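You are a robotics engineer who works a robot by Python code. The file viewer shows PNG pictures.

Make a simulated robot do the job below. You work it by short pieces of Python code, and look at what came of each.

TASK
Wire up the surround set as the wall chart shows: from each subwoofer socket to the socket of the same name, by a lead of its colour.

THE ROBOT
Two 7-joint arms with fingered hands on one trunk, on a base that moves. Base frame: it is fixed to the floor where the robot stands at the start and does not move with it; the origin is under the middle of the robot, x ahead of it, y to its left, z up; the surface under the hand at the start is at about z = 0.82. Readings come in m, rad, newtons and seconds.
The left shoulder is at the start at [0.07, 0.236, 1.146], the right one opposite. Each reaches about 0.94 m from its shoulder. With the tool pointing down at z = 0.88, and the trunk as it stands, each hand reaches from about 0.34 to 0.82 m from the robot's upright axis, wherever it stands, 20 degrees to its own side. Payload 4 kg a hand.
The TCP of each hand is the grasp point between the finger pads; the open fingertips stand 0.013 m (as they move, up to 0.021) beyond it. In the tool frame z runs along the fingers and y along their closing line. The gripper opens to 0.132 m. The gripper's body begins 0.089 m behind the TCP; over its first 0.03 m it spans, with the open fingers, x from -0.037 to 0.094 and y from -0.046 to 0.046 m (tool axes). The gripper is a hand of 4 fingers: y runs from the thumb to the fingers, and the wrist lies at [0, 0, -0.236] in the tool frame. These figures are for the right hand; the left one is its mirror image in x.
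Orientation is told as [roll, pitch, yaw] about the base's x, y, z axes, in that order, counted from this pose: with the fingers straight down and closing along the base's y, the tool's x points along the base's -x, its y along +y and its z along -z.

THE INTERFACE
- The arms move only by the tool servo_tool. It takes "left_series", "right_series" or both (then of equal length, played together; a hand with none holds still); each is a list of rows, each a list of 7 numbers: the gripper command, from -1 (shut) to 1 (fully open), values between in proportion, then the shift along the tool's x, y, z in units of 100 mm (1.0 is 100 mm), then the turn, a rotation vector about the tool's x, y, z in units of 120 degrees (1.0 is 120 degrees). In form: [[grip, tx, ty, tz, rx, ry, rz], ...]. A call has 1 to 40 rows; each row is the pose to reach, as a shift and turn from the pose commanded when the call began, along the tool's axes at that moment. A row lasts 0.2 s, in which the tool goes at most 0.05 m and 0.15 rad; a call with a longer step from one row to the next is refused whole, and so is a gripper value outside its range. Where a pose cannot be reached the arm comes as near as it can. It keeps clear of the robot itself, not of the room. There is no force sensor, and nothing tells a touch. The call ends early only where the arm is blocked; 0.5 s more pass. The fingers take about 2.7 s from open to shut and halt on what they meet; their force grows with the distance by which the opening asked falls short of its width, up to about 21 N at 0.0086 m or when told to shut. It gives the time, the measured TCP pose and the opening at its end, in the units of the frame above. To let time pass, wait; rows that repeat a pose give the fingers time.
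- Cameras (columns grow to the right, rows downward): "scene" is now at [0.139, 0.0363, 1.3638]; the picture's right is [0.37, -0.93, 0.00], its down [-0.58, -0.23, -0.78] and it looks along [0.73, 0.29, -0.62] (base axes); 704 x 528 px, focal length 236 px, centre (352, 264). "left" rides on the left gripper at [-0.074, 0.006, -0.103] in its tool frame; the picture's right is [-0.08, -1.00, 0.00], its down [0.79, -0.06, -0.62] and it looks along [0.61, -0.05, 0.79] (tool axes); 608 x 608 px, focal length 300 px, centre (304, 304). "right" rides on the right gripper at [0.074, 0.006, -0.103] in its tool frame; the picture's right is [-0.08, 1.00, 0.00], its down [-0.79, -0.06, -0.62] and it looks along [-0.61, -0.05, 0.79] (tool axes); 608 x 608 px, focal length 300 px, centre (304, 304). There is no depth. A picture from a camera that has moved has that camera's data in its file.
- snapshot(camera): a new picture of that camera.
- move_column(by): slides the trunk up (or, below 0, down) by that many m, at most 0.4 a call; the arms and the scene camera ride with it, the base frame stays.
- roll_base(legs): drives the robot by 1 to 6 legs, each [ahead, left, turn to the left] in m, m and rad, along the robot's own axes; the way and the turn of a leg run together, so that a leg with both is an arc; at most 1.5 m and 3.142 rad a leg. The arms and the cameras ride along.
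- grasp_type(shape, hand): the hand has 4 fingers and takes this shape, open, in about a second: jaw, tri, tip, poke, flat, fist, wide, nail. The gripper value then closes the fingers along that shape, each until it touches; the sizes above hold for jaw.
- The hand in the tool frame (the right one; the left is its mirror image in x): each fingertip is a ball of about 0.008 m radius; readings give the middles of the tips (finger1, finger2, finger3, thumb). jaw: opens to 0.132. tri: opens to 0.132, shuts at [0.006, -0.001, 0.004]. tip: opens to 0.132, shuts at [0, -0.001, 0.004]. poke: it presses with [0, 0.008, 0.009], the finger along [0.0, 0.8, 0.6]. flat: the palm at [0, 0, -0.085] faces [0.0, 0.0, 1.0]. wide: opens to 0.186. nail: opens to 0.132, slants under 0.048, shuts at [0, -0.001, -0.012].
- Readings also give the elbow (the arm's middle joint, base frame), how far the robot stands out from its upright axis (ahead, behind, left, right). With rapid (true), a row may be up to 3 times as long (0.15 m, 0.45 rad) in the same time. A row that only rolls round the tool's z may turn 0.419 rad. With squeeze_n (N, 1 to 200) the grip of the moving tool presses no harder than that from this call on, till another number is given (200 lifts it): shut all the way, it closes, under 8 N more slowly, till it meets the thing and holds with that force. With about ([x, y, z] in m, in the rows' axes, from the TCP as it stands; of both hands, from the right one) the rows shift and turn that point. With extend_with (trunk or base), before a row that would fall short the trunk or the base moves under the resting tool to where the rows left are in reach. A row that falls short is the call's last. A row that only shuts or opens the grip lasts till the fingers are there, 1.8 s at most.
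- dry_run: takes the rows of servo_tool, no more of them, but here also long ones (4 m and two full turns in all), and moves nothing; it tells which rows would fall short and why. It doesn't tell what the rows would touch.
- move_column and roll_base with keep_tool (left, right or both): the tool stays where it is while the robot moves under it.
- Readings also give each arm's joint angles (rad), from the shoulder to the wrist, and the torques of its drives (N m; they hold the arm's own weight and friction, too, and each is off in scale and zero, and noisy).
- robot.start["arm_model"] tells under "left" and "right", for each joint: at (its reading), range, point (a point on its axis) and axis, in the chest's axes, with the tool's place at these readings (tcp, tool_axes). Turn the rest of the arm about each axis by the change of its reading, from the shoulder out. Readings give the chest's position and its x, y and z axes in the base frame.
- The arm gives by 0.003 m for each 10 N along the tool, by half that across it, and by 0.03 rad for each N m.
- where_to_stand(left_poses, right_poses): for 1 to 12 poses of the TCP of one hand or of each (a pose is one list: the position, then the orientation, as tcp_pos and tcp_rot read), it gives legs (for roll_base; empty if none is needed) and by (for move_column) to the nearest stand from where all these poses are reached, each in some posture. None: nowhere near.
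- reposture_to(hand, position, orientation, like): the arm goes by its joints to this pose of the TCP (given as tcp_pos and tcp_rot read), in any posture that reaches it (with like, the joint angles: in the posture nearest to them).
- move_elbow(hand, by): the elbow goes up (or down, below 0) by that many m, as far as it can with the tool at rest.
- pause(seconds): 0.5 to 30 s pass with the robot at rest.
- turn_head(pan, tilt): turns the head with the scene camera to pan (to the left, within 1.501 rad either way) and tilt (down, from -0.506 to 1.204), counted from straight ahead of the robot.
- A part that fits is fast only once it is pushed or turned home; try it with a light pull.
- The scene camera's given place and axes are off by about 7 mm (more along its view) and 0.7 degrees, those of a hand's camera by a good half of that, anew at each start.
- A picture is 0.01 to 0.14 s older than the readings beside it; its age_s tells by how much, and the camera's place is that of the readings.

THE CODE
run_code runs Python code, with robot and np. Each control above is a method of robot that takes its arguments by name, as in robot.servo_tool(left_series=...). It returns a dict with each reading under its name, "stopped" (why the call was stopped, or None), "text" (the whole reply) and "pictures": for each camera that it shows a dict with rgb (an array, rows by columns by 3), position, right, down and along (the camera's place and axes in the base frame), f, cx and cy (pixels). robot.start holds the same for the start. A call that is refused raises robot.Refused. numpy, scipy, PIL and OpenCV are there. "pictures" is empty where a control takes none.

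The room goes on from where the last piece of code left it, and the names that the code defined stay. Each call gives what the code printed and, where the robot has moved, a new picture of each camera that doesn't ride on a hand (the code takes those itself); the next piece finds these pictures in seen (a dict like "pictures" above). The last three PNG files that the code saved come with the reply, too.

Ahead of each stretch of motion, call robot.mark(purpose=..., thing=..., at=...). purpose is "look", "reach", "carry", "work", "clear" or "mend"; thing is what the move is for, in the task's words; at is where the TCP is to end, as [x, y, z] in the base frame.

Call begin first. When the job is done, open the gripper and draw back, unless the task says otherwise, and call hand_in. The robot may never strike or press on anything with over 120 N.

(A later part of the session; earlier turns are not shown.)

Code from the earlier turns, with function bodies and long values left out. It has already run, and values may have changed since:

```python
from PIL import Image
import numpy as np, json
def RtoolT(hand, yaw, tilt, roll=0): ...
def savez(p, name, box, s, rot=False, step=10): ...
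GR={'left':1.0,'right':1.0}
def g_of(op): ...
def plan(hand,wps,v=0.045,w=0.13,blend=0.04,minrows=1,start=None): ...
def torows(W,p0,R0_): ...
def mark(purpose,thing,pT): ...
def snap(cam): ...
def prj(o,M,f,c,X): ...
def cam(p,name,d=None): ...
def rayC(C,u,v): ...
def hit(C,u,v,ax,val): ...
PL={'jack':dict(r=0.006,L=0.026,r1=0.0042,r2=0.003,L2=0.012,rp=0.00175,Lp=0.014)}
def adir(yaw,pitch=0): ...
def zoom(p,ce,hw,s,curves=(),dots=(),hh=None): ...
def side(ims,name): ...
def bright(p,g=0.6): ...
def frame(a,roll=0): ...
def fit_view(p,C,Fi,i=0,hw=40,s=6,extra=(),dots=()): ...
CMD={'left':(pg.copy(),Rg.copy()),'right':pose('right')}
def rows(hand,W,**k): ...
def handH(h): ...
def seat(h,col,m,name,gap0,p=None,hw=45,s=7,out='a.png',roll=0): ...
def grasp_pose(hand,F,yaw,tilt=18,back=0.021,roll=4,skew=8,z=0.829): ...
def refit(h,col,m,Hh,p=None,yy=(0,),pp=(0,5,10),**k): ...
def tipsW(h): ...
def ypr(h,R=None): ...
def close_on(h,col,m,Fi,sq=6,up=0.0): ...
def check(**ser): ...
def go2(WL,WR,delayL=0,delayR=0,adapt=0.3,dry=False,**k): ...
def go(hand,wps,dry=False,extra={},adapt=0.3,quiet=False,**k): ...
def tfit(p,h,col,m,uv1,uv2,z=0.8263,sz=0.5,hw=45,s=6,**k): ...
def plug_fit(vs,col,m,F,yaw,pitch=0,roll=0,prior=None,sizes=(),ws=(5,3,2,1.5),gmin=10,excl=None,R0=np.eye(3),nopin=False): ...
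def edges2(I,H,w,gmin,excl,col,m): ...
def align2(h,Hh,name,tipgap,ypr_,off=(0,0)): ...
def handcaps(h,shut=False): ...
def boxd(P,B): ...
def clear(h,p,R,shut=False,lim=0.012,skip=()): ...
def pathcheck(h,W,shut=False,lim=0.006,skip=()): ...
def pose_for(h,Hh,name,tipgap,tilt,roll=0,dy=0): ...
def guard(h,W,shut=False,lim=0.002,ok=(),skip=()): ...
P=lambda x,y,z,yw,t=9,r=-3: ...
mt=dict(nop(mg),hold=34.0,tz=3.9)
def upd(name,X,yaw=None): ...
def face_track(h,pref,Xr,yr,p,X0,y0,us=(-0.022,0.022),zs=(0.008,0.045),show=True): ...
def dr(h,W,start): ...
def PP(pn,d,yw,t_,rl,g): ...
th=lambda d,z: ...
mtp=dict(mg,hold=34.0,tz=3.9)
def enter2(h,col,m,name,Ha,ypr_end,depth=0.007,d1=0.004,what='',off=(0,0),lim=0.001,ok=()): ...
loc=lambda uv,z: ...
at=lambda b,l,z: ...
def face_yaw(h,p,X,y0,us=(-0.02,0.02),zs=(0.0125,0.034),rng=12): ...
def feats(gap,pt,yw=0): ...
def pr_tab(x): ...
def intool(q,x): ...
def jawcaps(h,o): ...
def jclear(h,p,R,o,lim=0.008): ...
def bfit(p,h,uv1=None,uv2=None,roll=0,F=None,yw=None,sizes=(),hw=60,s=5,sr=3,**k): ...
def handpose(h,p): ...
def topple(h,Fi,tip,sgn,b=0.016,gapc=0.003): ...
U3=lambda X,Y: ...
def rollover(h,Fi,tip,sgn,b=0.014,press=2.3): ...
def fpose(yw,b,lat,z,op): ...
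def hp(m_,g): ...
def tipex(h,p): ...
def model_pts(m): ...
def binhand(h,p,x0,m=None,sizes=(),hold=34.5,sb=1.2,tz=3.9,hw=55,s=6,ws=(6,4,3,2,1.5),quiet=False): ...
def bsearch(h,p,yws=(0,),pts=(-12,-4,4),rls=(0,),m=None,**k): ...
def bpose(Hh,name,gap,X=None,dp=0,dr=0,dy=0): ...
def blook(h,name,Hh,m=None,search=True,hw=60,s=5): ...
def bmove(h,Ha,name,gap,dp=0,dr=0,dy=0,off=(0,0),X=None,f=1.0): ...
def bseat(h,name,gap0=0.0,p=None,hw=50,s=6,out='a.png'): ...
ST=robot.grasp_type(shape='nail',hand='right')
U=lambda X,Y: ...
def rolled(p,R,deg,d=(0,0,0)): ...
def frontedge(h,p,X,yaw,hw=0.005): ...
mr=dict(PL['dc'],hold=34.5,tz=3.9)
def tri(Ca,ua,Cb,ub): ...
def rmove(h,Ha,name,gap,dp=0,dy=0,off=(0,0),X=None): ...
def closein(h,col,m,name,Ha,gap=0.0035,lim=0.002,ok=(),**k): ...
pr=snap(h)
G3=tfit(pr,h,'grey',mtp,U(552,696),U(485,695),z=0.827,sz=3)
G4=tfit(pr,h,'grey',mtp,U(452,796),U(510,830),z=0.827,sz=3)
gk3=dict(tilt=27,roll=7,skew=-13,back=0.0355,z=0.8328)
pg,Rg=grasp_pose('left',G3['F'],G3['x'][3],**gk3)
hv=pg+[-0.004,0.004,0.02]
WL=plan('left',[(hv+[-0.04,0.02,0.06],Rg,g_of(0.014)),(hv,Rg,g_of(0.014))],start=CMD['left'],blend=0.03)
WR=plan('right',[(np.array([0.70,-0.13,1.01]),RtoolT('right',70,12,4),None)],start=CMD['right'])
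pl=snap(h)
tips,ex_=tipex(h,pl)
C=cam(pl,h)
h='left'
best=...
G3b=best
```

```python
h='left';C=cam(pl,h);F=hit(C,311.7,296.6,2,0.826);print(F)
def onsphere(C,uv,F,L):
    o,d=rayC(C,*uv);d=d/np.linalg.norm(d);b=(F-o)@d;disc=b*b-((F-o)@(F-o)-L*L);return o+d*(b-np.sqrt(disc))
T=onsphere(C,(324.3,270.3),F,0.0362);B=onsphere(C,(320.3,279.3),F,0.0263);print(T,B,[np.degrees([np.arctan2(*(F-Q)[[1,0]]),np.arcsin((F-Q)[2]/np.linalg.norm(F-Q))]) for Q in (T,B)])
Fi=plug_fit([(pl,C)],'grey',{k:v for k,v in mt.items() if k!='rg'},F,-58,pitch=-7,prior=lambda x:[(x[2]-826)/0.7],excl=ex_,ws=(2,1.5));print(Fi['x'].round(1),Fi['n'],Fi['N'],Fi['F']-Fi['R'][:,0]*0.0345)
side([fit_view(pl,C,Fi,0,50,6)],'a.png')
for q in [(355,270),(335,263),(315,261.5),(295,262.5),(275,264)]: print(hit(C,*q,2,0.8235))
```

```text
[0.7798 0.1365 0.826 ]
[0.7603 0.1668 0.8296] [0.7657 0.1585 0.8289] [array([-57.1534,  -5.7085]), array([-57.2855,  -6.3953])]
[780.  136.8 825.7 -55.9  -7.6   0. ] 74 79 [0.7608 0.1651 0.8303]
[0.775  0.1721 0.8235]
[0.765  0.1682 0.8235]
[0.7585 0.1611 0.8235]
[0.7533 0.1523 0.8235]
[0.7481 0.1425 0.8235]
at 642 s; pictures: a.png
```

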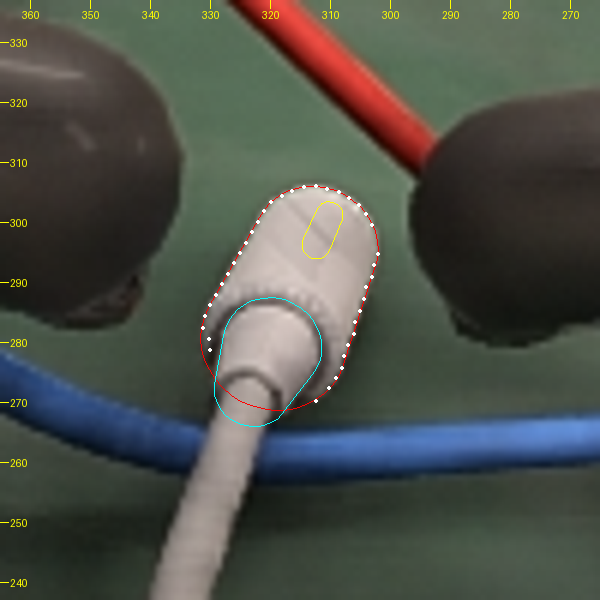

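```python
h='left';pw,Rw=handpose(h,pl);p,R=CMD[h];tm=Rw.T@(tips.mean(0)-pw);Rn=RtoolT(h,-54,26,-6);e=p-pw
tgt=np.array([0.7607,0.1657,0.8333]);pg=tgt-Rn@tm+e;print(clear(h,pg,Rn,False,0.01))
go(h,[(pg+[0,0,0.009],Rn,g_of(0.011)),(pg,Rn,g_of(0.011))],v=0.007,blend=0.004,adapt=0,quiet=True)
pl=snap(h);tips,ex_=tipex(h,pl);print(tips);C=cam(pl,h);mtn={k:v for k,v in mt.items() if k!='rg'}
Fi=plug_fit([(pl,C)],'grey',mtn,np.array([0.78,0.1368,0.8258]),-56,pitch=-5,prior=lambda x:[(x[2]-826)/0.7],excl=ex_,ws=(4,3,2,1.5));print(Fi['x'].round(1),Fi['n'],Fi['N'],(frame(Fi['R'][:,0]).T@(tips-Fi['F']).T).T*1000);Fi['pic']=pl;G3b=Fi
side([fit_view(pl,C,Fi,0,50,6),zoom(bright(pl,0.7),(315,300),100,3)],'a.png')
```

```text
['thumb-sPOD -5']
  err [-1.1  0.7  1.2] [ 0.27 -0.14  0.06] tq [23.08  0.59  7.88 -3.08  1.09 -0.04 -0.01]
[[0.7471 0.156  0.8357]
 [0.7706 0.1741 0.8336]]
[775.8 134.6 826.  -62.   -8.8  -0. ] 10 14 [[-33.509  -15.2753   4.5882]
 [-38.1248  13.9577   1.8045]]
at 643 s; pictures: scene, a.png
```

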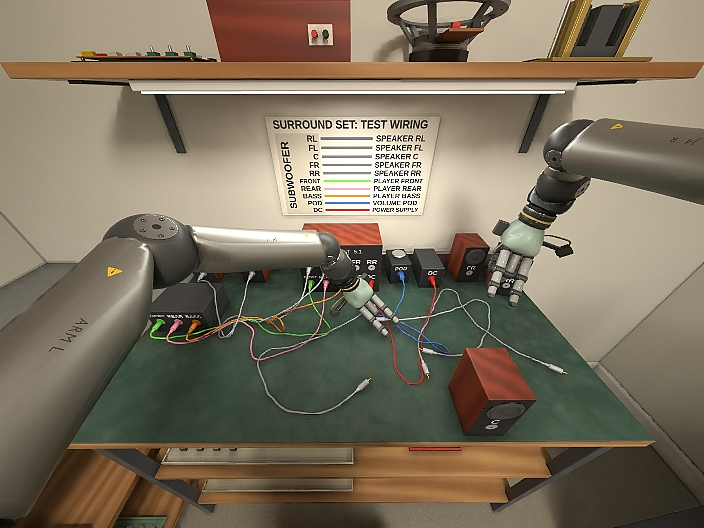

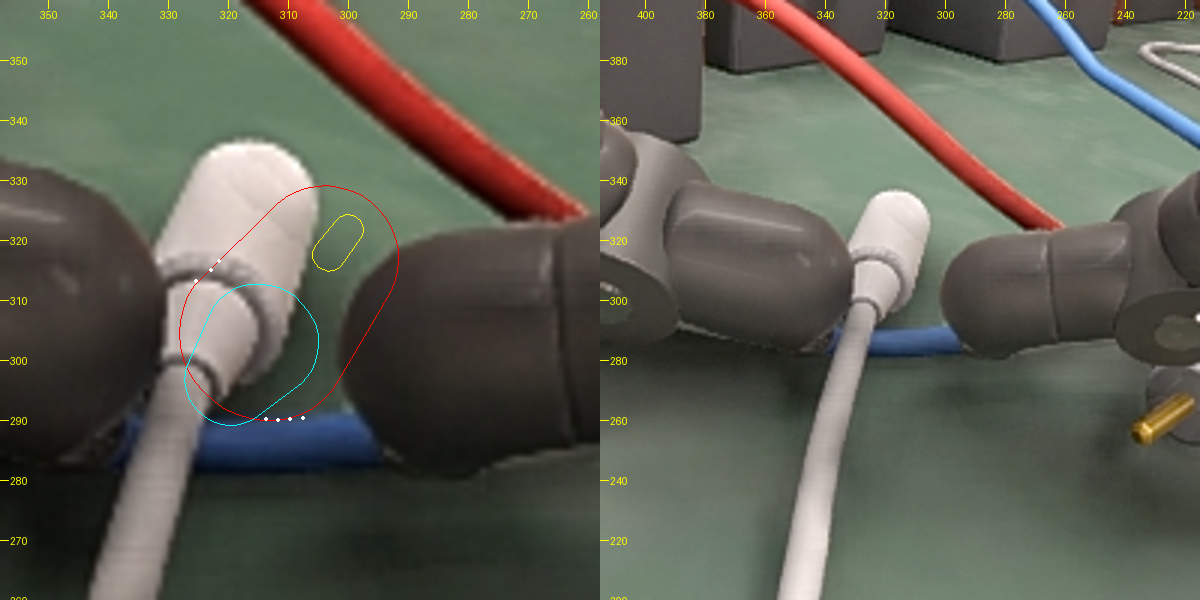

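```python
h='left';F=hit(C,316.5,326,2,0.826);T=onsphere(C,(327,295.5),F,0.0362);print(F,T,np.degrees([np.arctan2(*(F-T)[[1,0]]),np.arcsin((F-T)[2]/0.0362)]))
a_=(F-T)/0.0362
Fi=plug_fit([(pl,C)],'grey',mtn,F,np.degrees(np.arctan2(a_[1],a_[0])),pitch=np.degrees(np.arcsin(a_[2])),prior=lambda x:[(x[2]-826)/0.7],excl=ex_,ws=(2,1.5));print(Fi['x'].round(1),Fi['n'],Fi['N'],(frame(Fi['R'][:,0]).T@(tips-Fi['F']).T).T*1000);Fi['pic']=pl;G3b=Fi
side([fit_view(pl,C,Fi,0,50,6)],'a.png')
```

```text
[0.7871 0.132  0.826 ] [0.7664 0.1617 0.8265] [-55.0943  -0.8144]
[787.3 131.5 825.7 -55.8  -1.7   0. ] 72 78 [[-43.1325 -19.4229   8.6466]
 [-44.8672  10.1778   6.5474]]
at 643 s; pictures: a.png
```

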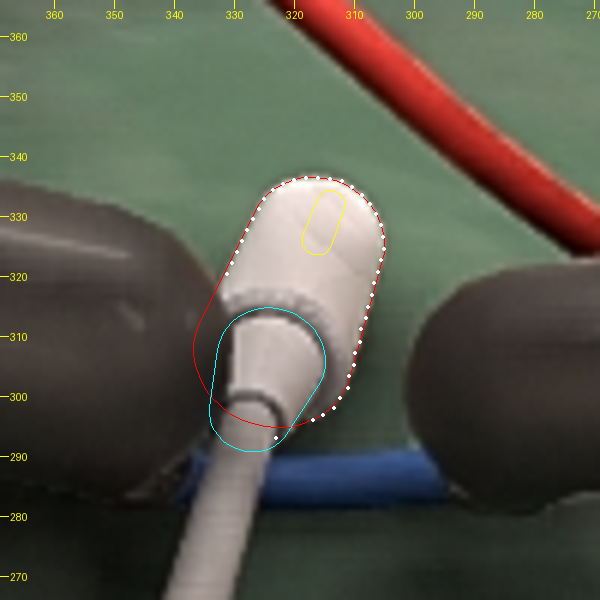

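```python
h='left';pw,Rw=handpose(h,pl);print(clear(h,pw,Rw,False,0.012));tm=Rw.T@(tips.mean(0)-pw)
tail=G3b['F']-adir(-55.8)*0.0355;tail[2]=0.8292;print(tail)
for yw_ in (-56,-45,-36,-30):
    for t_ in (8,18,28):
        for rl in (-6,-2):
            Rn=RtoolT(h,yw_,t_,rl);pg=tail-Rn@tm;print(yw_,t_,rl,[c for c in clear(h,pg,Rn,False,0.008)],[c for c in clear(h,pg,Rn,True,0.008) if 'table' in c and 'rear' in c])
```

```text
['thumb-sPOD -3']
[0.7673 0.1609 0.8292]
-56 8 -6 ['thumb-table -0', 'thumb-sPOD -12', 'f2-table 2'] ['rear-table -9']
-56 8 -2 ['thumb-table 1', 'thumb-sPOD -11', 'f2-table 1', 'rear-table 2'] ['rear-table -15']
-56 18 -6 ['thumb-table 0', 'thumb-sPOD -15', 'f2-table 3'] ['rear-table -13']
-56 18 -2 ['thumb-table 1', 'thumb-sPOD -13', 'f2-table 1', 'rear-table -2'] ['rear-table -18']
-56 28 -6 ['thumb-table 0', 'thumb-sPOD -9', 'f2-table 3', 'rear-table 2'] ['rear-table -15']
-56 28 -2 ['thumb-table 1', 'thumb-sPOD -10', 'f2-table 1', 'rear-table -6'] ['rear-table -21']
-45 8 -6 ['thumb-table -0', 'thumb-sPOD -13', 'f2-table 2'] ['rear-table -9']
-45 8 -2 ['thumb-table 1', 'thumb-sPOD -13', 'f2-table 1', 'rear-table 2'] ['rear-table -15']
-45 18 -6 ['thumb-table 0', 'thumb-sPOD -6', 'f2-table 3'] ['rear-table -13']
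-45 18 -2 ['thumb-table 1', 'thumb-sPOD -7', 'f2-table 1', 'rear-table -2'] ['rear-table -18']
-45 28 -6 ['thumb-table 0', 'thumb-sPOD 1', 'f2-table 3', 'rear-table 2'] ['rear-table -15']
-45 28 -2 ['thumb-table 1', 'thumb-sPOD -1', 'f2-table 1', 'rear-table -6'] ['rear-table -21']
-36 8 -6 ['thumb-table -0', 'thumb-sPOD -4', 'f2-table 2'] ['rear-table -9']
-36 8 -2 ['thumb-table 1', 'thumb-sPOD -5', 'f2-table 1', 'rear-table 2'] ['rear-table -15']
-36 18 -6 ['thumb-table 0', 'thumb-sPOD 3', 'f2-table 3'] ['rear-table -13']
-36 18 -2 ['thumb-table 1', 'thumb-sPOD 1', 'f2-table 1', 'rear-table -2'] ['rear-table -18']
-36 28 -6 ['thumb-table 0', 'f2-table 3', 'rear-table 2'] ['rear-table -15']
-36 28 -2 ['thumb-table 1', 'thumb-sPOD 7', 'f2-table 1', 'rear-table -6'] ['rear-table -21']
-30 8 -6 ['thumb-table -0', 'thumb-sPOD 2', 'f2-table 2'] ['rear-table -9']
-30 8 -2 ['thumb-table 1', 'thumb-sPOD 1', 'f2-table 1', 'rear-table 2'] ['rear-table -15']
-30 18 -6 ['thumb-table 0', 'f2-table 3'] ['rear-table -13']
-30 18 -2 ['thumb-table 1', 'thumb-sPOD 7', 'f2-table 1', 'rear-table -2'] ['rear-table -18']
-30 28 -6 ['thumb-table 0', 'f2-table 3', 'rear-table 2'] ['rear-table -15']
-30 28 -2 ['thumb-table 1', 'f2-table 1', 'rear-table -6'] ['rear-table -21']
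at 643 s; pictures: none, as the robot has not moved
```

```python
h='left';p,R=CMD[h];e=(p-pw)*[1,1,0.5];a_=adir(-55.8);Rn=RtoolT(h,-34,26,-8.5);tm=np.array([0,-0.0015,-0.0117])
def at(b,z,op,R_=None):
    R_=Rn if R_ is None else R_;c=G3b['F']-a_*b/1000;c[2]=z;return (c-R_@tm+e,R_,g_of(op))
W=[(p+[0,0,0.004],R,g_of(0.02)),at(40,0.8415,0.02,RtoolT(h,-47,26,-7)),at(35,0.841,0.02,RtoolT(h,-40,26,-8)),at(29.5,0.839,0.02),at(29,0.8335,0.02),at(29,0.8305,0.02),at(32,0.8303,0.02),at(35.5,0.8303,0.02)]
for w in W: print([c for c in clear(h,w[0]-e,w[1],False,0.006) if 'table' not in c])
guard(h,W[1:],lim=-0.002);check(left_series=torows(W,*CMD[h]));rows(h,W)
pl=snap(h);tips,ex_=tipex(h,pl);print(tips);C=cam(pl,h)
Fi=plug_fit([(pl,C)],'grey',mtn,G3b['F'],-56,prior=lambda x:[(x[2]-826)/0.7],excl=ex_,ws=(5,4,3,2,1.5));print(Fi['x'].round(1),Fi['n'],Fi['N'],(frame(Fi['R'][:,0]).T@(tips-Fi['F']).T).T*1000);Fi['pic']=pl;G3c=Fi
side([fit_view(pl,C,Fi,0,50,6),zoom(bright(pl,0.7),(315,300),100,3)],'a.png')
```

```text
['thumb-sPOD -4']
['thumb-sPOD -2']
['thumb-sPOD 0']
['thumb-sPOD 2']
['thumb-sPOD 4']
['thumb-sPOD 5']
[]
[]
Traceback (most recent call last):
  File "code351", line 7, in <module>
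    guard(h,W[1:],lim=-0.002);check(left_series=torows(W,*CMD[h]));rows(h,W)
    ~~~~~^^^^^^^^^^^^^^^^^^^^
  File "code189", line 7, in guard
    if bad: raise Exception('path not clear: %s'%bad)
            ^^^^^^^^^^^^^^^^^^^^^^^^^^^^^^^^^^^^^^^^^
Exception: path not clear: [(0, array([0.768, 0.158, 0.831]), ['thumb-sPOD -4'])]
at 643 s; pictures: none, as the robot has not moved
```

```python
h='left'
def at2(b,lat,z,op,R_):
    q=at(b,z,op,R_);return (q[0]+frame(a_)[:,1]*lat/1000,q[1],q[2])
W=[at2(44,-4.5,0.840,0.011,RtoolT(h,-47,26,-7)),at2(41,-3,0.8415,0.016,RtoolT(h,-40,26,-8)),at2(36,-1,0.841,0.02,Rn),at(29.5,0.839,0.02),at(29,0.8335,0.02),at(29,0.8305,0.02),at(32,0.8303,0.02),at(35.5,0.8303,0.02)]
for w in W: print([c for c in clear(h,w[0],w[1],False,0.006) if 'table' not in c])
guard(h,W,lim=0.0);check(left_series=torows(W,*CMD[h]));rows(h,W)
pl=snap(h);tips,ex_=tipex(h,pl);print(tips);C=cam(pl,h)
Fi=plug_fit([(pl,C)],'grey',mtn,G3b['F'],-56,prior=lambda x:[(x[2]-826)/0.7],excl=ex_,ws=(5,4,3,2,1.5));print(Fi['x'].round(1),Fi['n'],Fi['N'],(frame(Fi['R'][:,0]).T@(tips-Fi['F']).T).T*1000);Fi['pic']=pl;G3c=Fi
side([fit_view(pl,C,Fi,0,50,6),zoom(bright(pl,0.7),(315,300),100,3)],'a.png')
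```

```text
['thumb-sPOD 1']
['thumb-sPOD 5']
['thumb-sPOD 6']
['thumb-sPOD 0']
['thumb-sPOD 2']
['thumb-sPOD 3']
['thumb-sPOD 6']
[]
t 645.4 err [ 1.9 -0.5  4.8] [-0.11 -0.37 -0.1 ] open 0.0206 [-0.0001  0.0184 -0.0111  0.0004 -0.02   -0.0133] tq [20.18  0.45  5.36 -1.79 -0.34  0.58  0.1 ]
[[0.759  0.1434 0.8361]
 [0.7801 0.1754 0.8327]]
[780.6 135.6 826.  -55.5  -7.9   0. ] 23 46 [[-19.8019 -13.3617   7.4682]
 [-33.6054  22.1407   2.1111]]
at 646 s; pictures: scene, a.png
```

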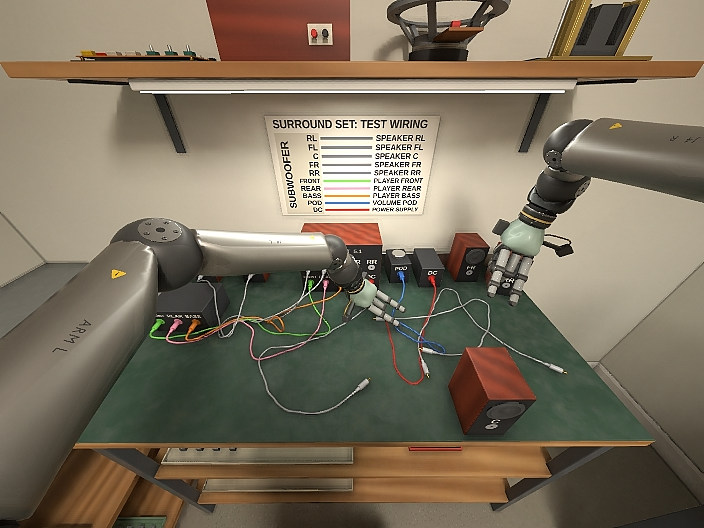

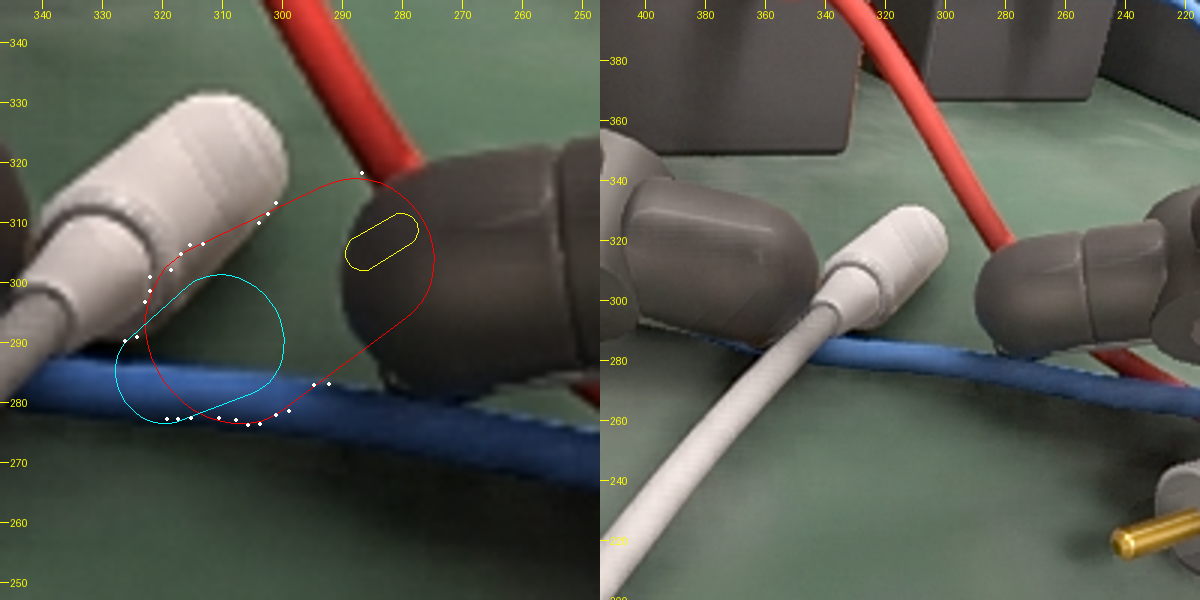

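```python
h='left';F=hit(C,311,320,2,0.826);T=onsphere(C,(340,293),F,0.0362);a_=(F-T)/0.0362;print(F,T)
Fi=plug_fit([(pl,C)],'grey',mtn,F,np.degrees(np.arctan2(a_[1],a_[0])),pitch=np.degrees(np.arcsin(a_[2])),prior=lambda x:[(x[2]-826)/0.7],excl=ex_,ws=(2,1.5));print(Fi['x'].round(1),Fi['n'],Fi['N'],(frame(Fi['R'][:,0]).T@(tips-Fi['F']).T).T*1000);Fi['pic']=pl;G3c=Fi
Sx=frame(adir(Fi['x'][3]));print([tuple((Sx.T@(hit(C,*q,2,0.8225)-Fi['F'])*1000).round(0)[:2].tolist()) for q in [(385,289),(340,284),(320,282),(300,279),(280,276),(250,271)]])
pw,Rw=handpose(h,pl);print(clear(h,pw,Rw,False,0.012),tipsW(h))
side([fit_view(pl,C,Fi,0,50,6),Image.fromarray(bright(pl,0.6)['rgb']).rotate(180)],'a.png')
```

```text
[0.7982 0.139  0.826 ] [0.7741 0.166  0.827 ]
[798.7 138.2 825.8 -48.5  -2.2  -0. ] 101 104 [[-30.5297 -26.2973   9.1821]
 [-40.4047  10.686    5.3912]]
[(-43.0, 16.0), (-36.0, -0.0), (-33.0, -8.0), (-30.0, -16.0), (-28.0, -24.0), (-24.0, -36.0)]
['thumb-table 4', 'thumb-sPOD 7'] [[0.6955 0.0841 0.8407]
 [0.7598 0.1428 0.837 ]
 [0.7308 0.0644 0.8599]
 [0.7809 0.1748 0.8335]]
at 646 s; pictures: a.png
```

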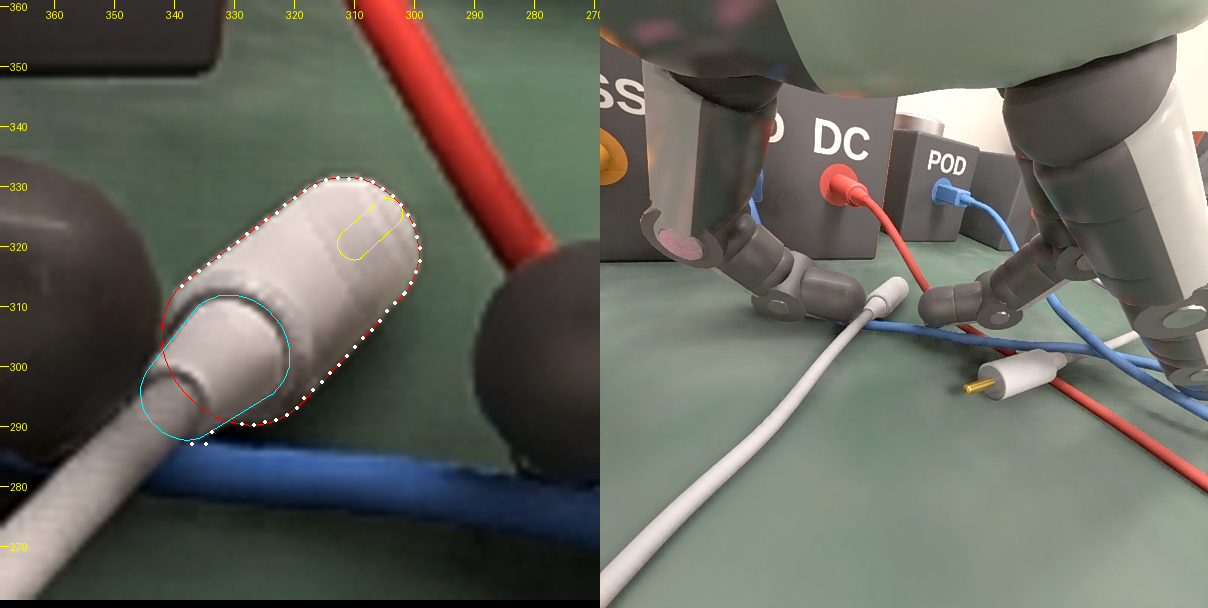

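```python
h='left';p,R=CMD[h];pw,Rw=handpose(h,pl);tm=Rw.T@(tips[1]-pw);Rn=RtoolT(h,-35,24,-6);c=p+R@tm;f_=adir(-35);l_=frame(f_)[:,1]
c1=c+[0,0,0.0048];c2=c1+f_*0.003+l_*0.002+[0.001,0,0];c3=c2+[0,0,-0.002]
W=[(c1-R@tm,R,GR[h]),(c2-Rn@tm,Rn,GR[h]),(c3-Rn@tm,Rn,g_of(0.014)),(c3-Rn@tm,Rn,-1),(c3-Rn@tm,Rn,-1)]
guard(h,W,lim=0.0);rows(h,W,squeeze_n=7)
pl=snap(h);print(tipsW(h));mid=(np.array(ST[h+'_fingertips'])[[1,3]]@handH(h)).mean(0)*1000
x0=np.r_[mid+frame(adir(-2,-24))@[35,0,-3.9],-2,-24,0];Hg=refit(h,'grey',mtn,dict(x=x0),p=pl,yy=(-5,0,5),pp=(0,5,10))
side([Hg['im'],zoom(bright(pl,0.7),(315,300),88,4)],'a.png')
```

```text
t 648.4 err [-0.1  0.   2.3] [-0.23  0.17 -0.04] open 0.0001 [ 0.      0.0046 -0.0116  0.     -0.0154 -0.0123] tq [22.86  1.62  7.37 -4.11  0.74 -0.38 -0.07]
[[0.703  0.0911 0.8294]
 [0.7697 0.1549 0.8346]
 [0.74   0.0703 0.8463]
 [0.781  0.1714 0.8331]]
inhand [ 27.6   4.2  -8.4  -0.2 -29.8   0. ] b 33.7 tips off [1.1 3.9] 38 38 sd [0.2  0.09 0.21 0.79 0.24]
at 648 s; pictures: scene, a.png
```

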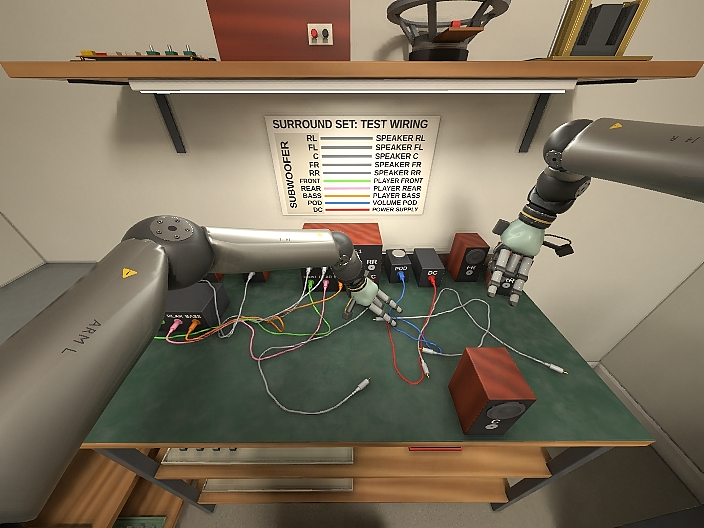

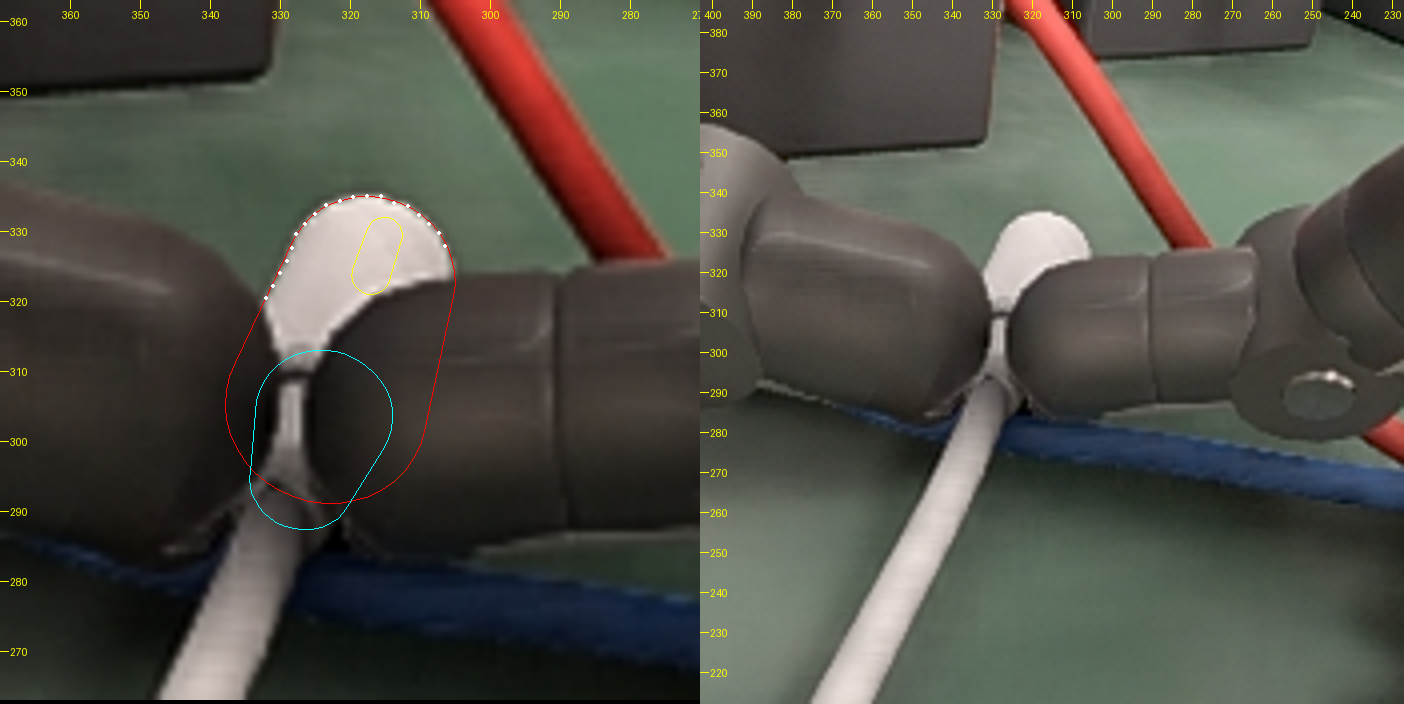

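```python
h='left';p,R=CMD[h];f_=adir(-50)
W=[(p+[0,0,0.002],R,-1),(p+[0,0,0.002],R,-1),(p-f_*0.002+[-0.001,0,0.008],R,-1),(p-f_*0.01+[-0.004,0,0.016],R,-1),(p-f_*0.024+[-0.008,0,0.026],R,-1),(p-f_*0.036+[-0.012,0,0.038],R,-1)]
guard(h,W,True,lim=0.0);mark('carry','grey lead to the subwoofer C socket',[0.80,0.253,0.92]);rows(h,W,squeeze_n=200)
pl=snap(h);Hg=refit(h,'grey',mtn,Hg,p=pl,yy=(-5,0,5),pp=(0,7,14))
side([Hg['im'],Image.fromarray(bright(pl,0.7)['rgb']).rotate(180)],'a.png')
```

```text
t 650.4 err [ 0.6 -0.4  4. ] [-0.18  0.15 -0.08] open 0.0001 [ 0.0008  0.0016 -0.0119  0.0001 -0.0109 -0.0135] tq [22.83  0.7   8.64 -3.72  0.78 -0.07 -0.01]
inhand [ 28.6   2.4  -6.7  -4.7 -28.    0. ] b 33.4 tips off [-0.   3.9] 13 20 sd [0.21 0.13 0.23 1.72 0.3 ]
at 651 s; pictures: scene, a.png
```

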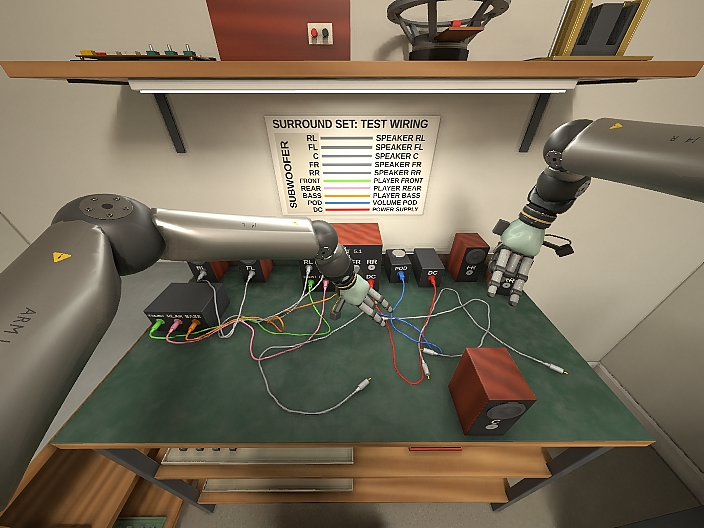

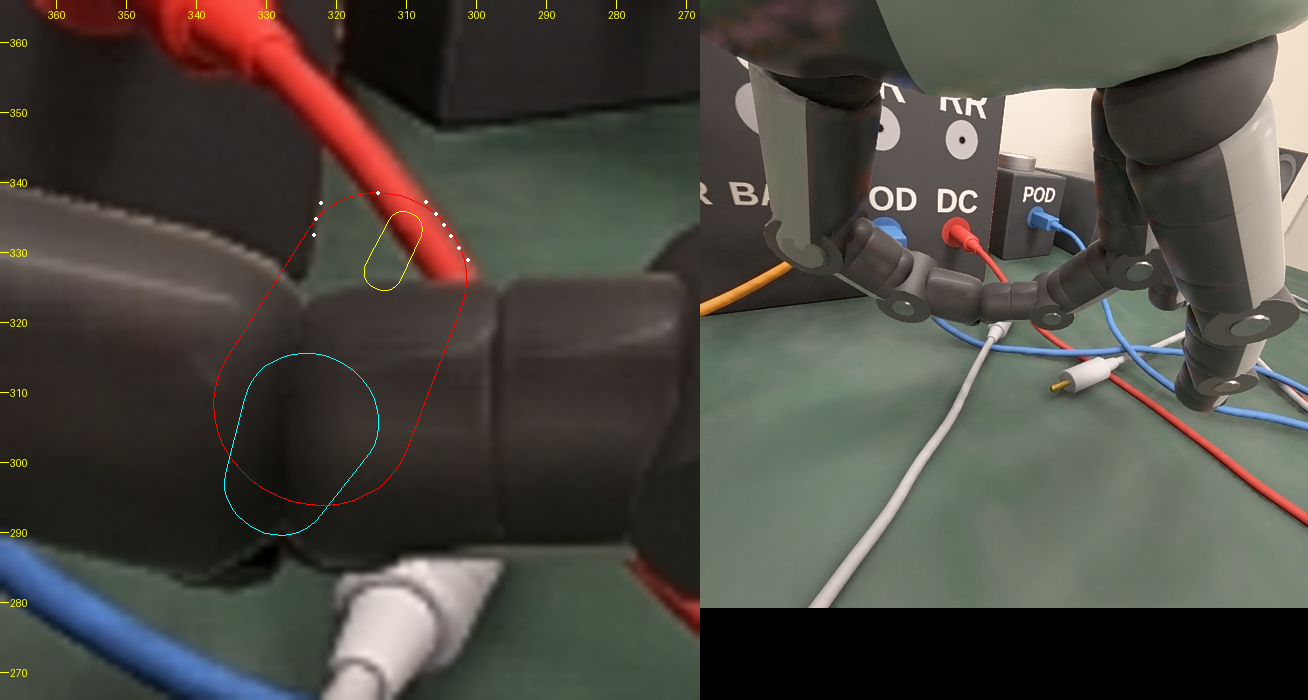

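```python
h='left';C=cam(pl,h);tips,ex_=tipex(h,pl)
side([zoom(bright(pl,0.8),(318,270),40,8),savez(snap('scene'),'b.png',(335,275,415,345),8)],'a.png')
T=hit(C,316,266,2,0.8262);B=hit(C,311,278,2,0.826);print(T,B,np.degrees(np.arctan2(*(B-T)[[1,0]])))
U1=lambda X,Y:(608-(X-700),608-Y)
for q in [(935,322),(955,338),(980,349),(1020,353),(1070,353),(1120,350)]: print('blue',hit(C,*U1(*q),2,0.8235))
for q in [(985,350),(965,385),(940,430),(900,490),(860,550)]: print('grey',hit(C,*U1(*q),2,0.824))
```

```text
[0.7685 0.165  0.8262] [0.7785 0.1559 0.826 ] -42.36395384763303
blue [0.8024 0.1863 0.8235]
blue [0.7827 0.1815 0.8235]
blue [0.7682 0.1726 0.8235]
blue [0.7568 0.1529 0.8235]
blue [0.7458 0.1245 0.8235]
blue [0.7361 0.0912 0.8235]
grey [0.7659 0.1707 0.824 ]
grey [0.7456 0.1922 0.824 ]
grey [0.727  0.2115 0.824 ]
grey [0.711 0.231 0.824]
grey [0.6999 0.2445 0.824 ]
at 651 s; pictures: b.png, a.png
```

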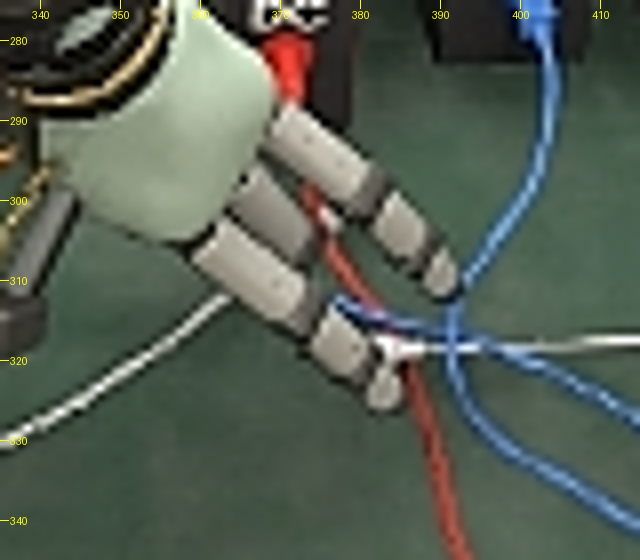

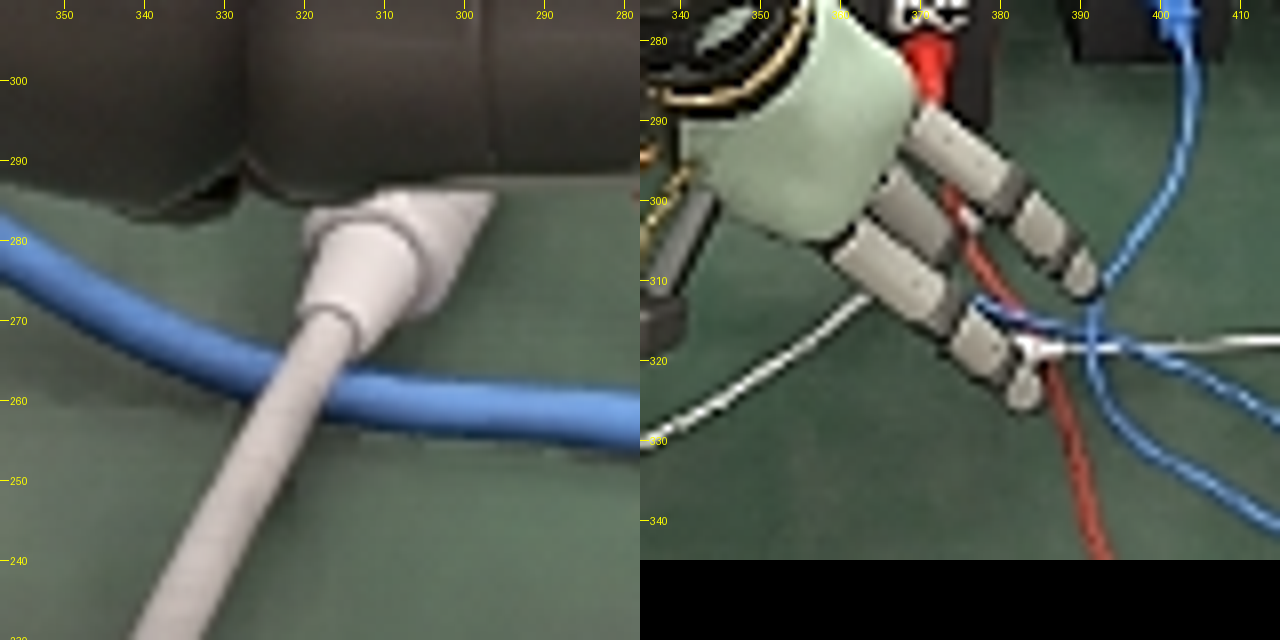

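```python
h='left';pw,Rw=handpose(h,pl);p,R=CMD[h]
for z in (0.8245,0.827): print([hit(C,*U1(*q),2,z).round(4) for q in [(985,350),(975,367),(965,385)]])
Rn=RtoolT(h,-47,16,-4);tm=np.array([0,-0.0015,-0.0117]);c=np.array([0.7525,0.1835,0.8283]);pg=c-Rn@tm
wps=[(pg+[0,0,0.02],Rn,g_of(0.016)),(pg+[0,0,0.008],Rn,g_of(0.016))]
W=plan(h,wps,start=CMD[h],v=0.012,w=0.09,blend=0.004);guard(h,W);mark('mend','grey lead for C, out from the other cords',pg)
go(h,wps,v=0.012,w=0.09,blend=0.004,adapt=0,quiet=True)
pl=snap(h);tips,ex_=tipex(h,pl);print(tips);C=cam(pl,h)
side([zoom(bright(pl,0.7),(315,300),100,4,dots=[(prj(*C,np.r_[tips.mean(0)[:2],z])[0],(255,0,0)) for z in (0.822,0.826)])],'a.png')
```

```text
[array([0.7653, 0.171 , 0.8245]), array([0.7547, 0.1824, 0.8245]), array([0.7451, 0.1924, 0.8245])]
[array([0.7625, 0.1728, 0.827 ]), array([0.7522, 0.1839, 0.827 ]), array([0.7429, 0.1937, 0.827 ])]
  err [-0.5 -0.1  0.4] [-0.15  0.04  0.04] tq [24.1   1.5   7.47 -3.99  0.67 -0.1   0.06]
[[0.7387 0.1724 0.8381]
 [0.7622 0.1947 0.8366]]
at 653 s; pictures: scene, a.png
```

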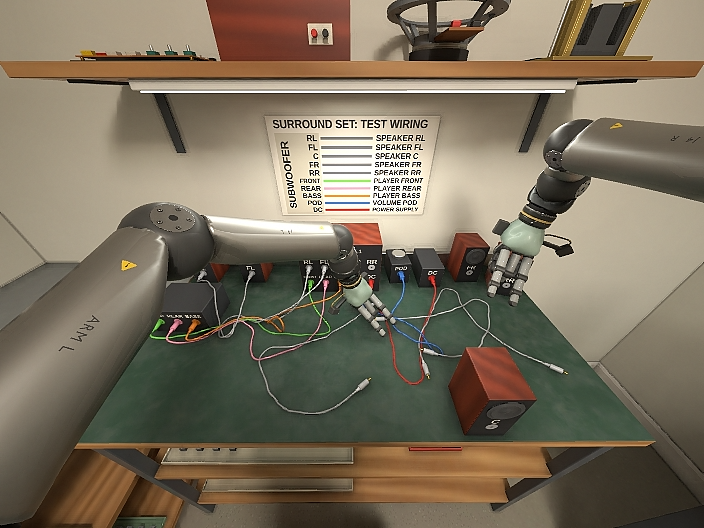

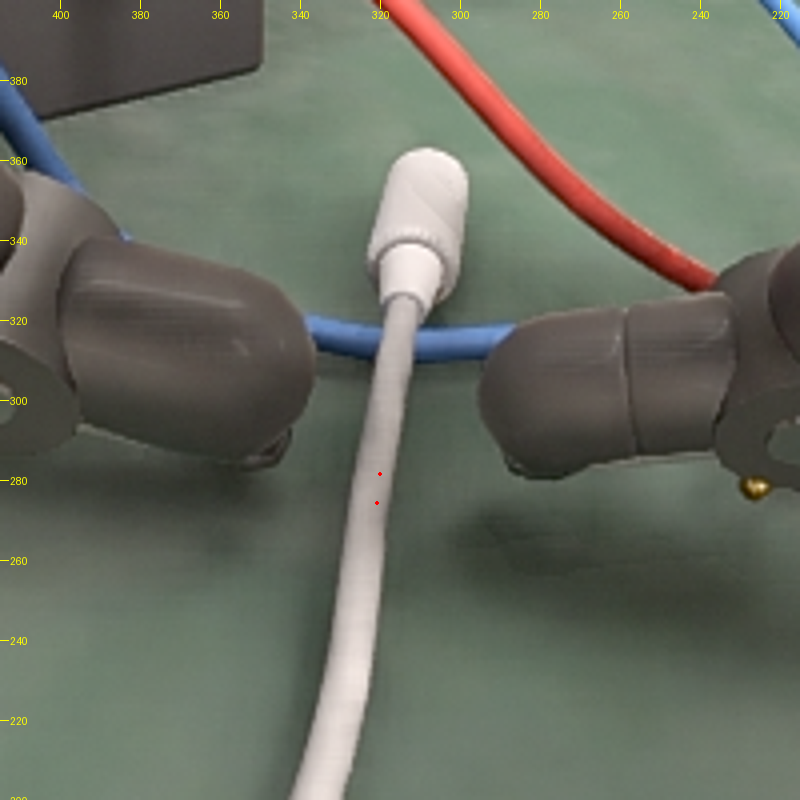

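```python
h='left'
Fi=plug_fit([(pl,C)],'grey',mtn,hit(C,308,353,2,0.826),-45,pitch=-4,prior=lambda x:[(x[2]-826)/0.5],excl=ex_,ws=(3,2,1.5));print(Fi['x'].round(1),Fi['n'],Fi['N'],(frame(adir(Fi['x'][3])).T@(tips-Fi['F']).T).T*1000)
Sx=frame(adir(Fi['x'][3]));print([tuple((Sx.T@(hit(C,*q,2,0.8235)-Fi['F'])*1000).round(0)[:2].tolist()) for q in [(336,318),(316,314),(292,315)]])
side([fit_view(pl,C,Fi,0,50,6)],'a.png');G3c=Fi
```

```text
[795.7 135.6 825.9 -47.1  -2.3  -0. ] 86 89 [[-65.7372 -16.661   12.1636]
 [-66.1047  15.7219  10.7586]]
[(-37.0, 11.0), (-38.0, 1.0), (-35.0, -11.0)]
at 653 s; pictures: a.png
```

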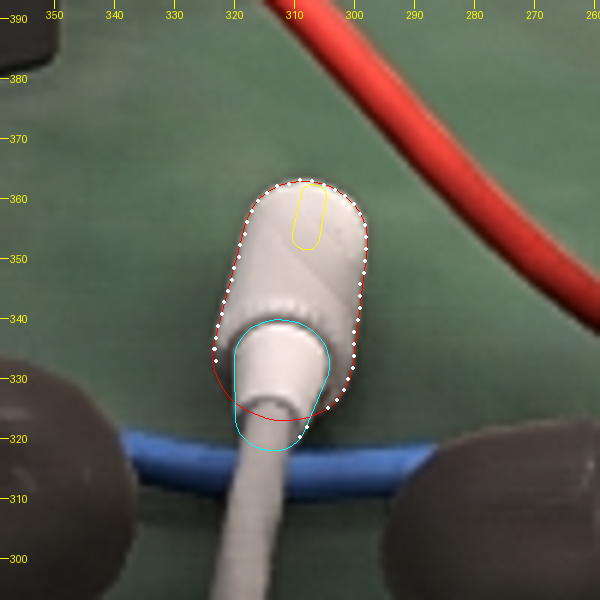

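```python
h='left';a_=adir(-47);p,R=CMD[h];q=p+a_*0.0135+frame(a_)[:,1]*0.0004+[0,0,-0.0098]
rows(h,[(p+a_*0.008+[0,0,-0.005],R,g_of(0.012)),(q+[0,0,0.002],R,g_of(0.012)),(q,R,g_of(0.012)),(q,R,-1),(q,R,-1)],squeeze_n=8);print(tipsW(h))
rows(h,[(q+[0,0,0.006],R,-1),(q-a_*0.004+[0,0,0.015],R,-1),(q-a_*0.012+[0,0,0.024],R,-1)])
pl=snap(h);side([zoom(bright(pl,0.7),(315,300),100,4)],'a.png')
```

```text
t 655.0 err [0.6 0.2 2.5] [-0.27 -0.08  0.16] open 0.0 [ 0.0005  0.0069 -0.0105 -0.0005 -0.0097 -0.0135] tq [21.64  0.04  5.72 -3.51  0.52  0.22  0.01]
[[0.6749 0.1212 0.8262]
 [0.7569 0.1678 0.8286]
 [0.7058 0.0893 0.8383]
 [0.7679 0.1805 0.83  ]]
t 656.1 err [-1.3 -1.2  1.2] [ 0.04 -0.16  0.12] open 0.0 [ 0.0002  0.0051 -0.0102  0.0003 -0.01   -0.0117] tq [24.73  1.37  7.51 -4.38  0.52 -0.09  0.01]
at 656 s; pictures: scene, a.png
```

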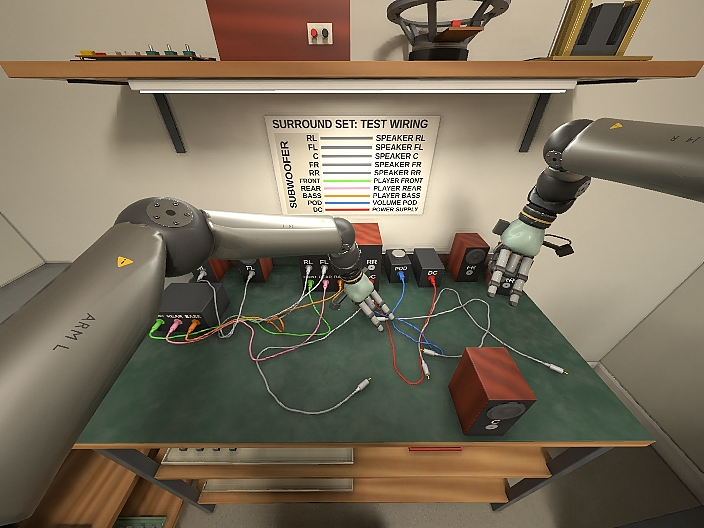

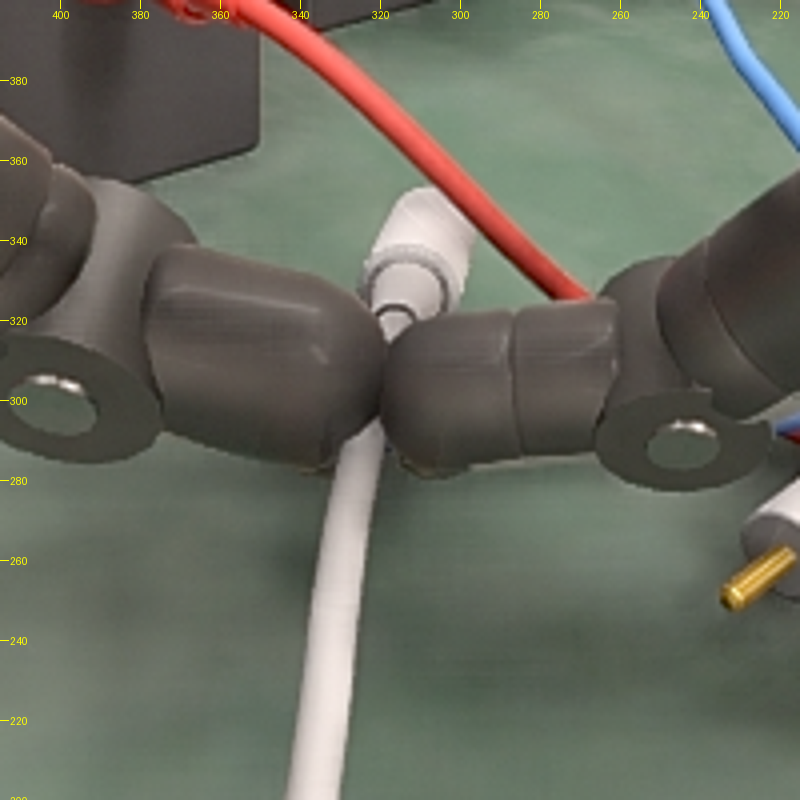

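```python
h='left';p,R=CMD[h];q=p-a_*0.072+[-0.003,-0.003,0]
W=plan(h,[(q+a_*0.02,R,-1),(q+[0,0,-0.022],R,-1)],start=CMD[h],v=0.02,blend=0.01);W+=[(q+[0,0,-0.022],R,g_of(0.013))]
guard(h,W,True);rows(h,W)
pl=snap(h);tips,ex_=tipex(h,pl);C=cam(pl,h);F0=tips.mean(0)+a_*0.052;F0[2]=0.826
Fi=plug_fit([(pl,C)],'grey',mtn,F0,-47,prior=lambda x:[(x[2]-826)/0.5,x[4]/2],excl=ex_,ws=(8,6,4,3,2,1.5));Fi['pic']=pl;print(Fi['x'].round(1),Fi['n'],Fi['N'],(frame(adir(Fi['x'][3])).T@(tips-Fi['F']).T).T*1000)
side([fit_view(pl,C,Fi,0,50,6),Image.fromarray(bright(pl,0.7)['rgb']).rotate(180)],'a.png');G3c=Fi
```

```text
t 658.9 err [-0.4 -0.5  2.4] [ 0.2  -0.24  0.11] open 0.0147 [ 0.0001  0.0145 -0.0108  0.0002 -0.0169 -0.013 ] tq [22.17  0.4   6.74 -3.13  0.17 -0.3   0.05]
[741.3 197.5 825.8 -33.5  -0.8   0. ] 73 100 [[-55.2636 -10.0554   3.6674]
 [-48.4711  20.6801   3.7176]]
at 659 s; pictures: scene, a.png
```

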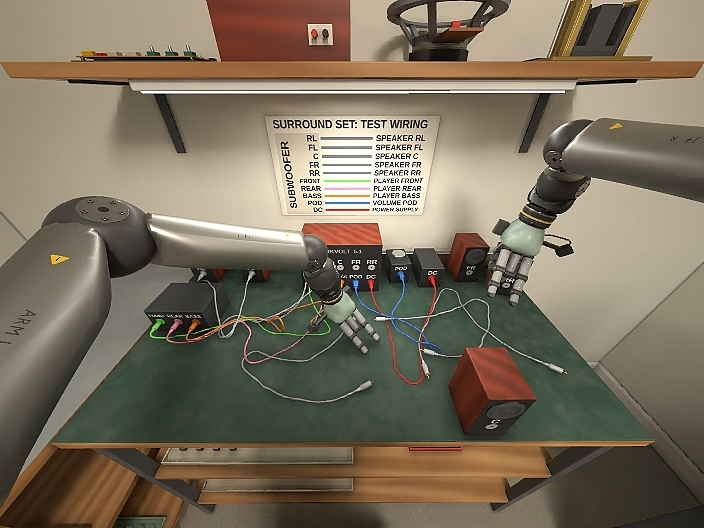

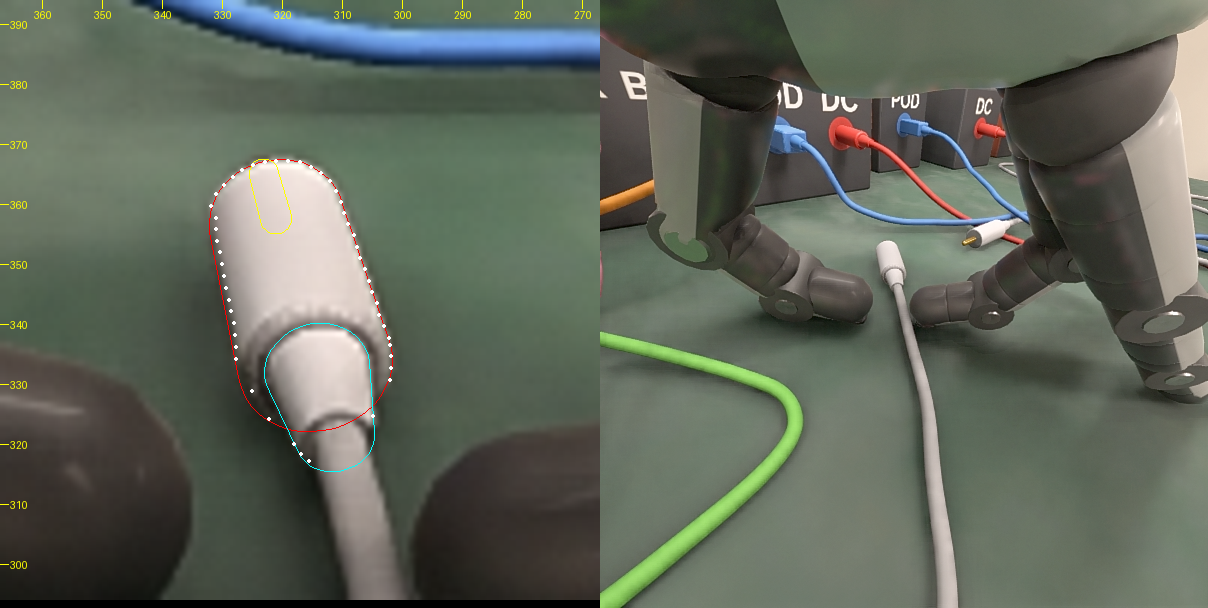

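```python
h='left';pw,Rw=handpose(h,pl);p,R=CMD[h];e=(p-pw)*[1,1,0];Rn=RtoolT(h,-35,20,-6);a_=adir(-33.5);c=G3c['F']-a_*0.0352;c[2]=0.8285;pg=c-Rn@tm+e
mark('reach','grey lead for C',pg)
W=[(p+[0,0,0.005],R,GR[h])];W+=plan(h,[(pg+[0,0,0.005]-a_*0.002,Rn,g_of(0.012)),(pg,Rn,g_of(0.012))],start=W[-1][:2],v=0.008,w=0.08,blend=0.002);guard(h,W);rows(h,W)
pl=snap(h);tips,ex_=tipex(h,pl);C=cam(pl,h)
Fi=plug_fit([(pl,C)],'grey',mtn,G3c['F'],-33.5,prior=lambda x:[(x[2]-826)/0.5,x[4]/2],excl=ex_,ws=(6,4,3,2,1.5));Fi['pic']=pl;rel=(frame(adir(Fi['x'][3])).T@(tips-Fi['F']).T).T*1000;print(Fi['x'].round(1),Fi['n'],Fi['N'],rel)
fit_view(pl,C,Fi,0,50,6).save('b.png')
if abs(rel[:,0].mean()+35)<1.6 and rel[:,2].mean()<4.6 and Fi['n']>50: Hg=close_on(h,'grey',mtn,Fi,sq=8)
```

```text
t 660.8 err [ 0.3 -0.5  3.1] [0.25 0.05 0.01] open 0.0117 [-0.0006  0.0146 -0.0109 -0.0003 -0.0157 -0.0138] tq [21.56 -0.24  7.74 -2.9   0.71  0.03  0.02]
[740.6 199.6 825.7 -33.3  -0.4   0. ] 85 103 [[-35.369  -15.0036   5.0631]
 [-35.1339  15.434    4.7664]]
at 661 s; pictures: scene, b.png
```

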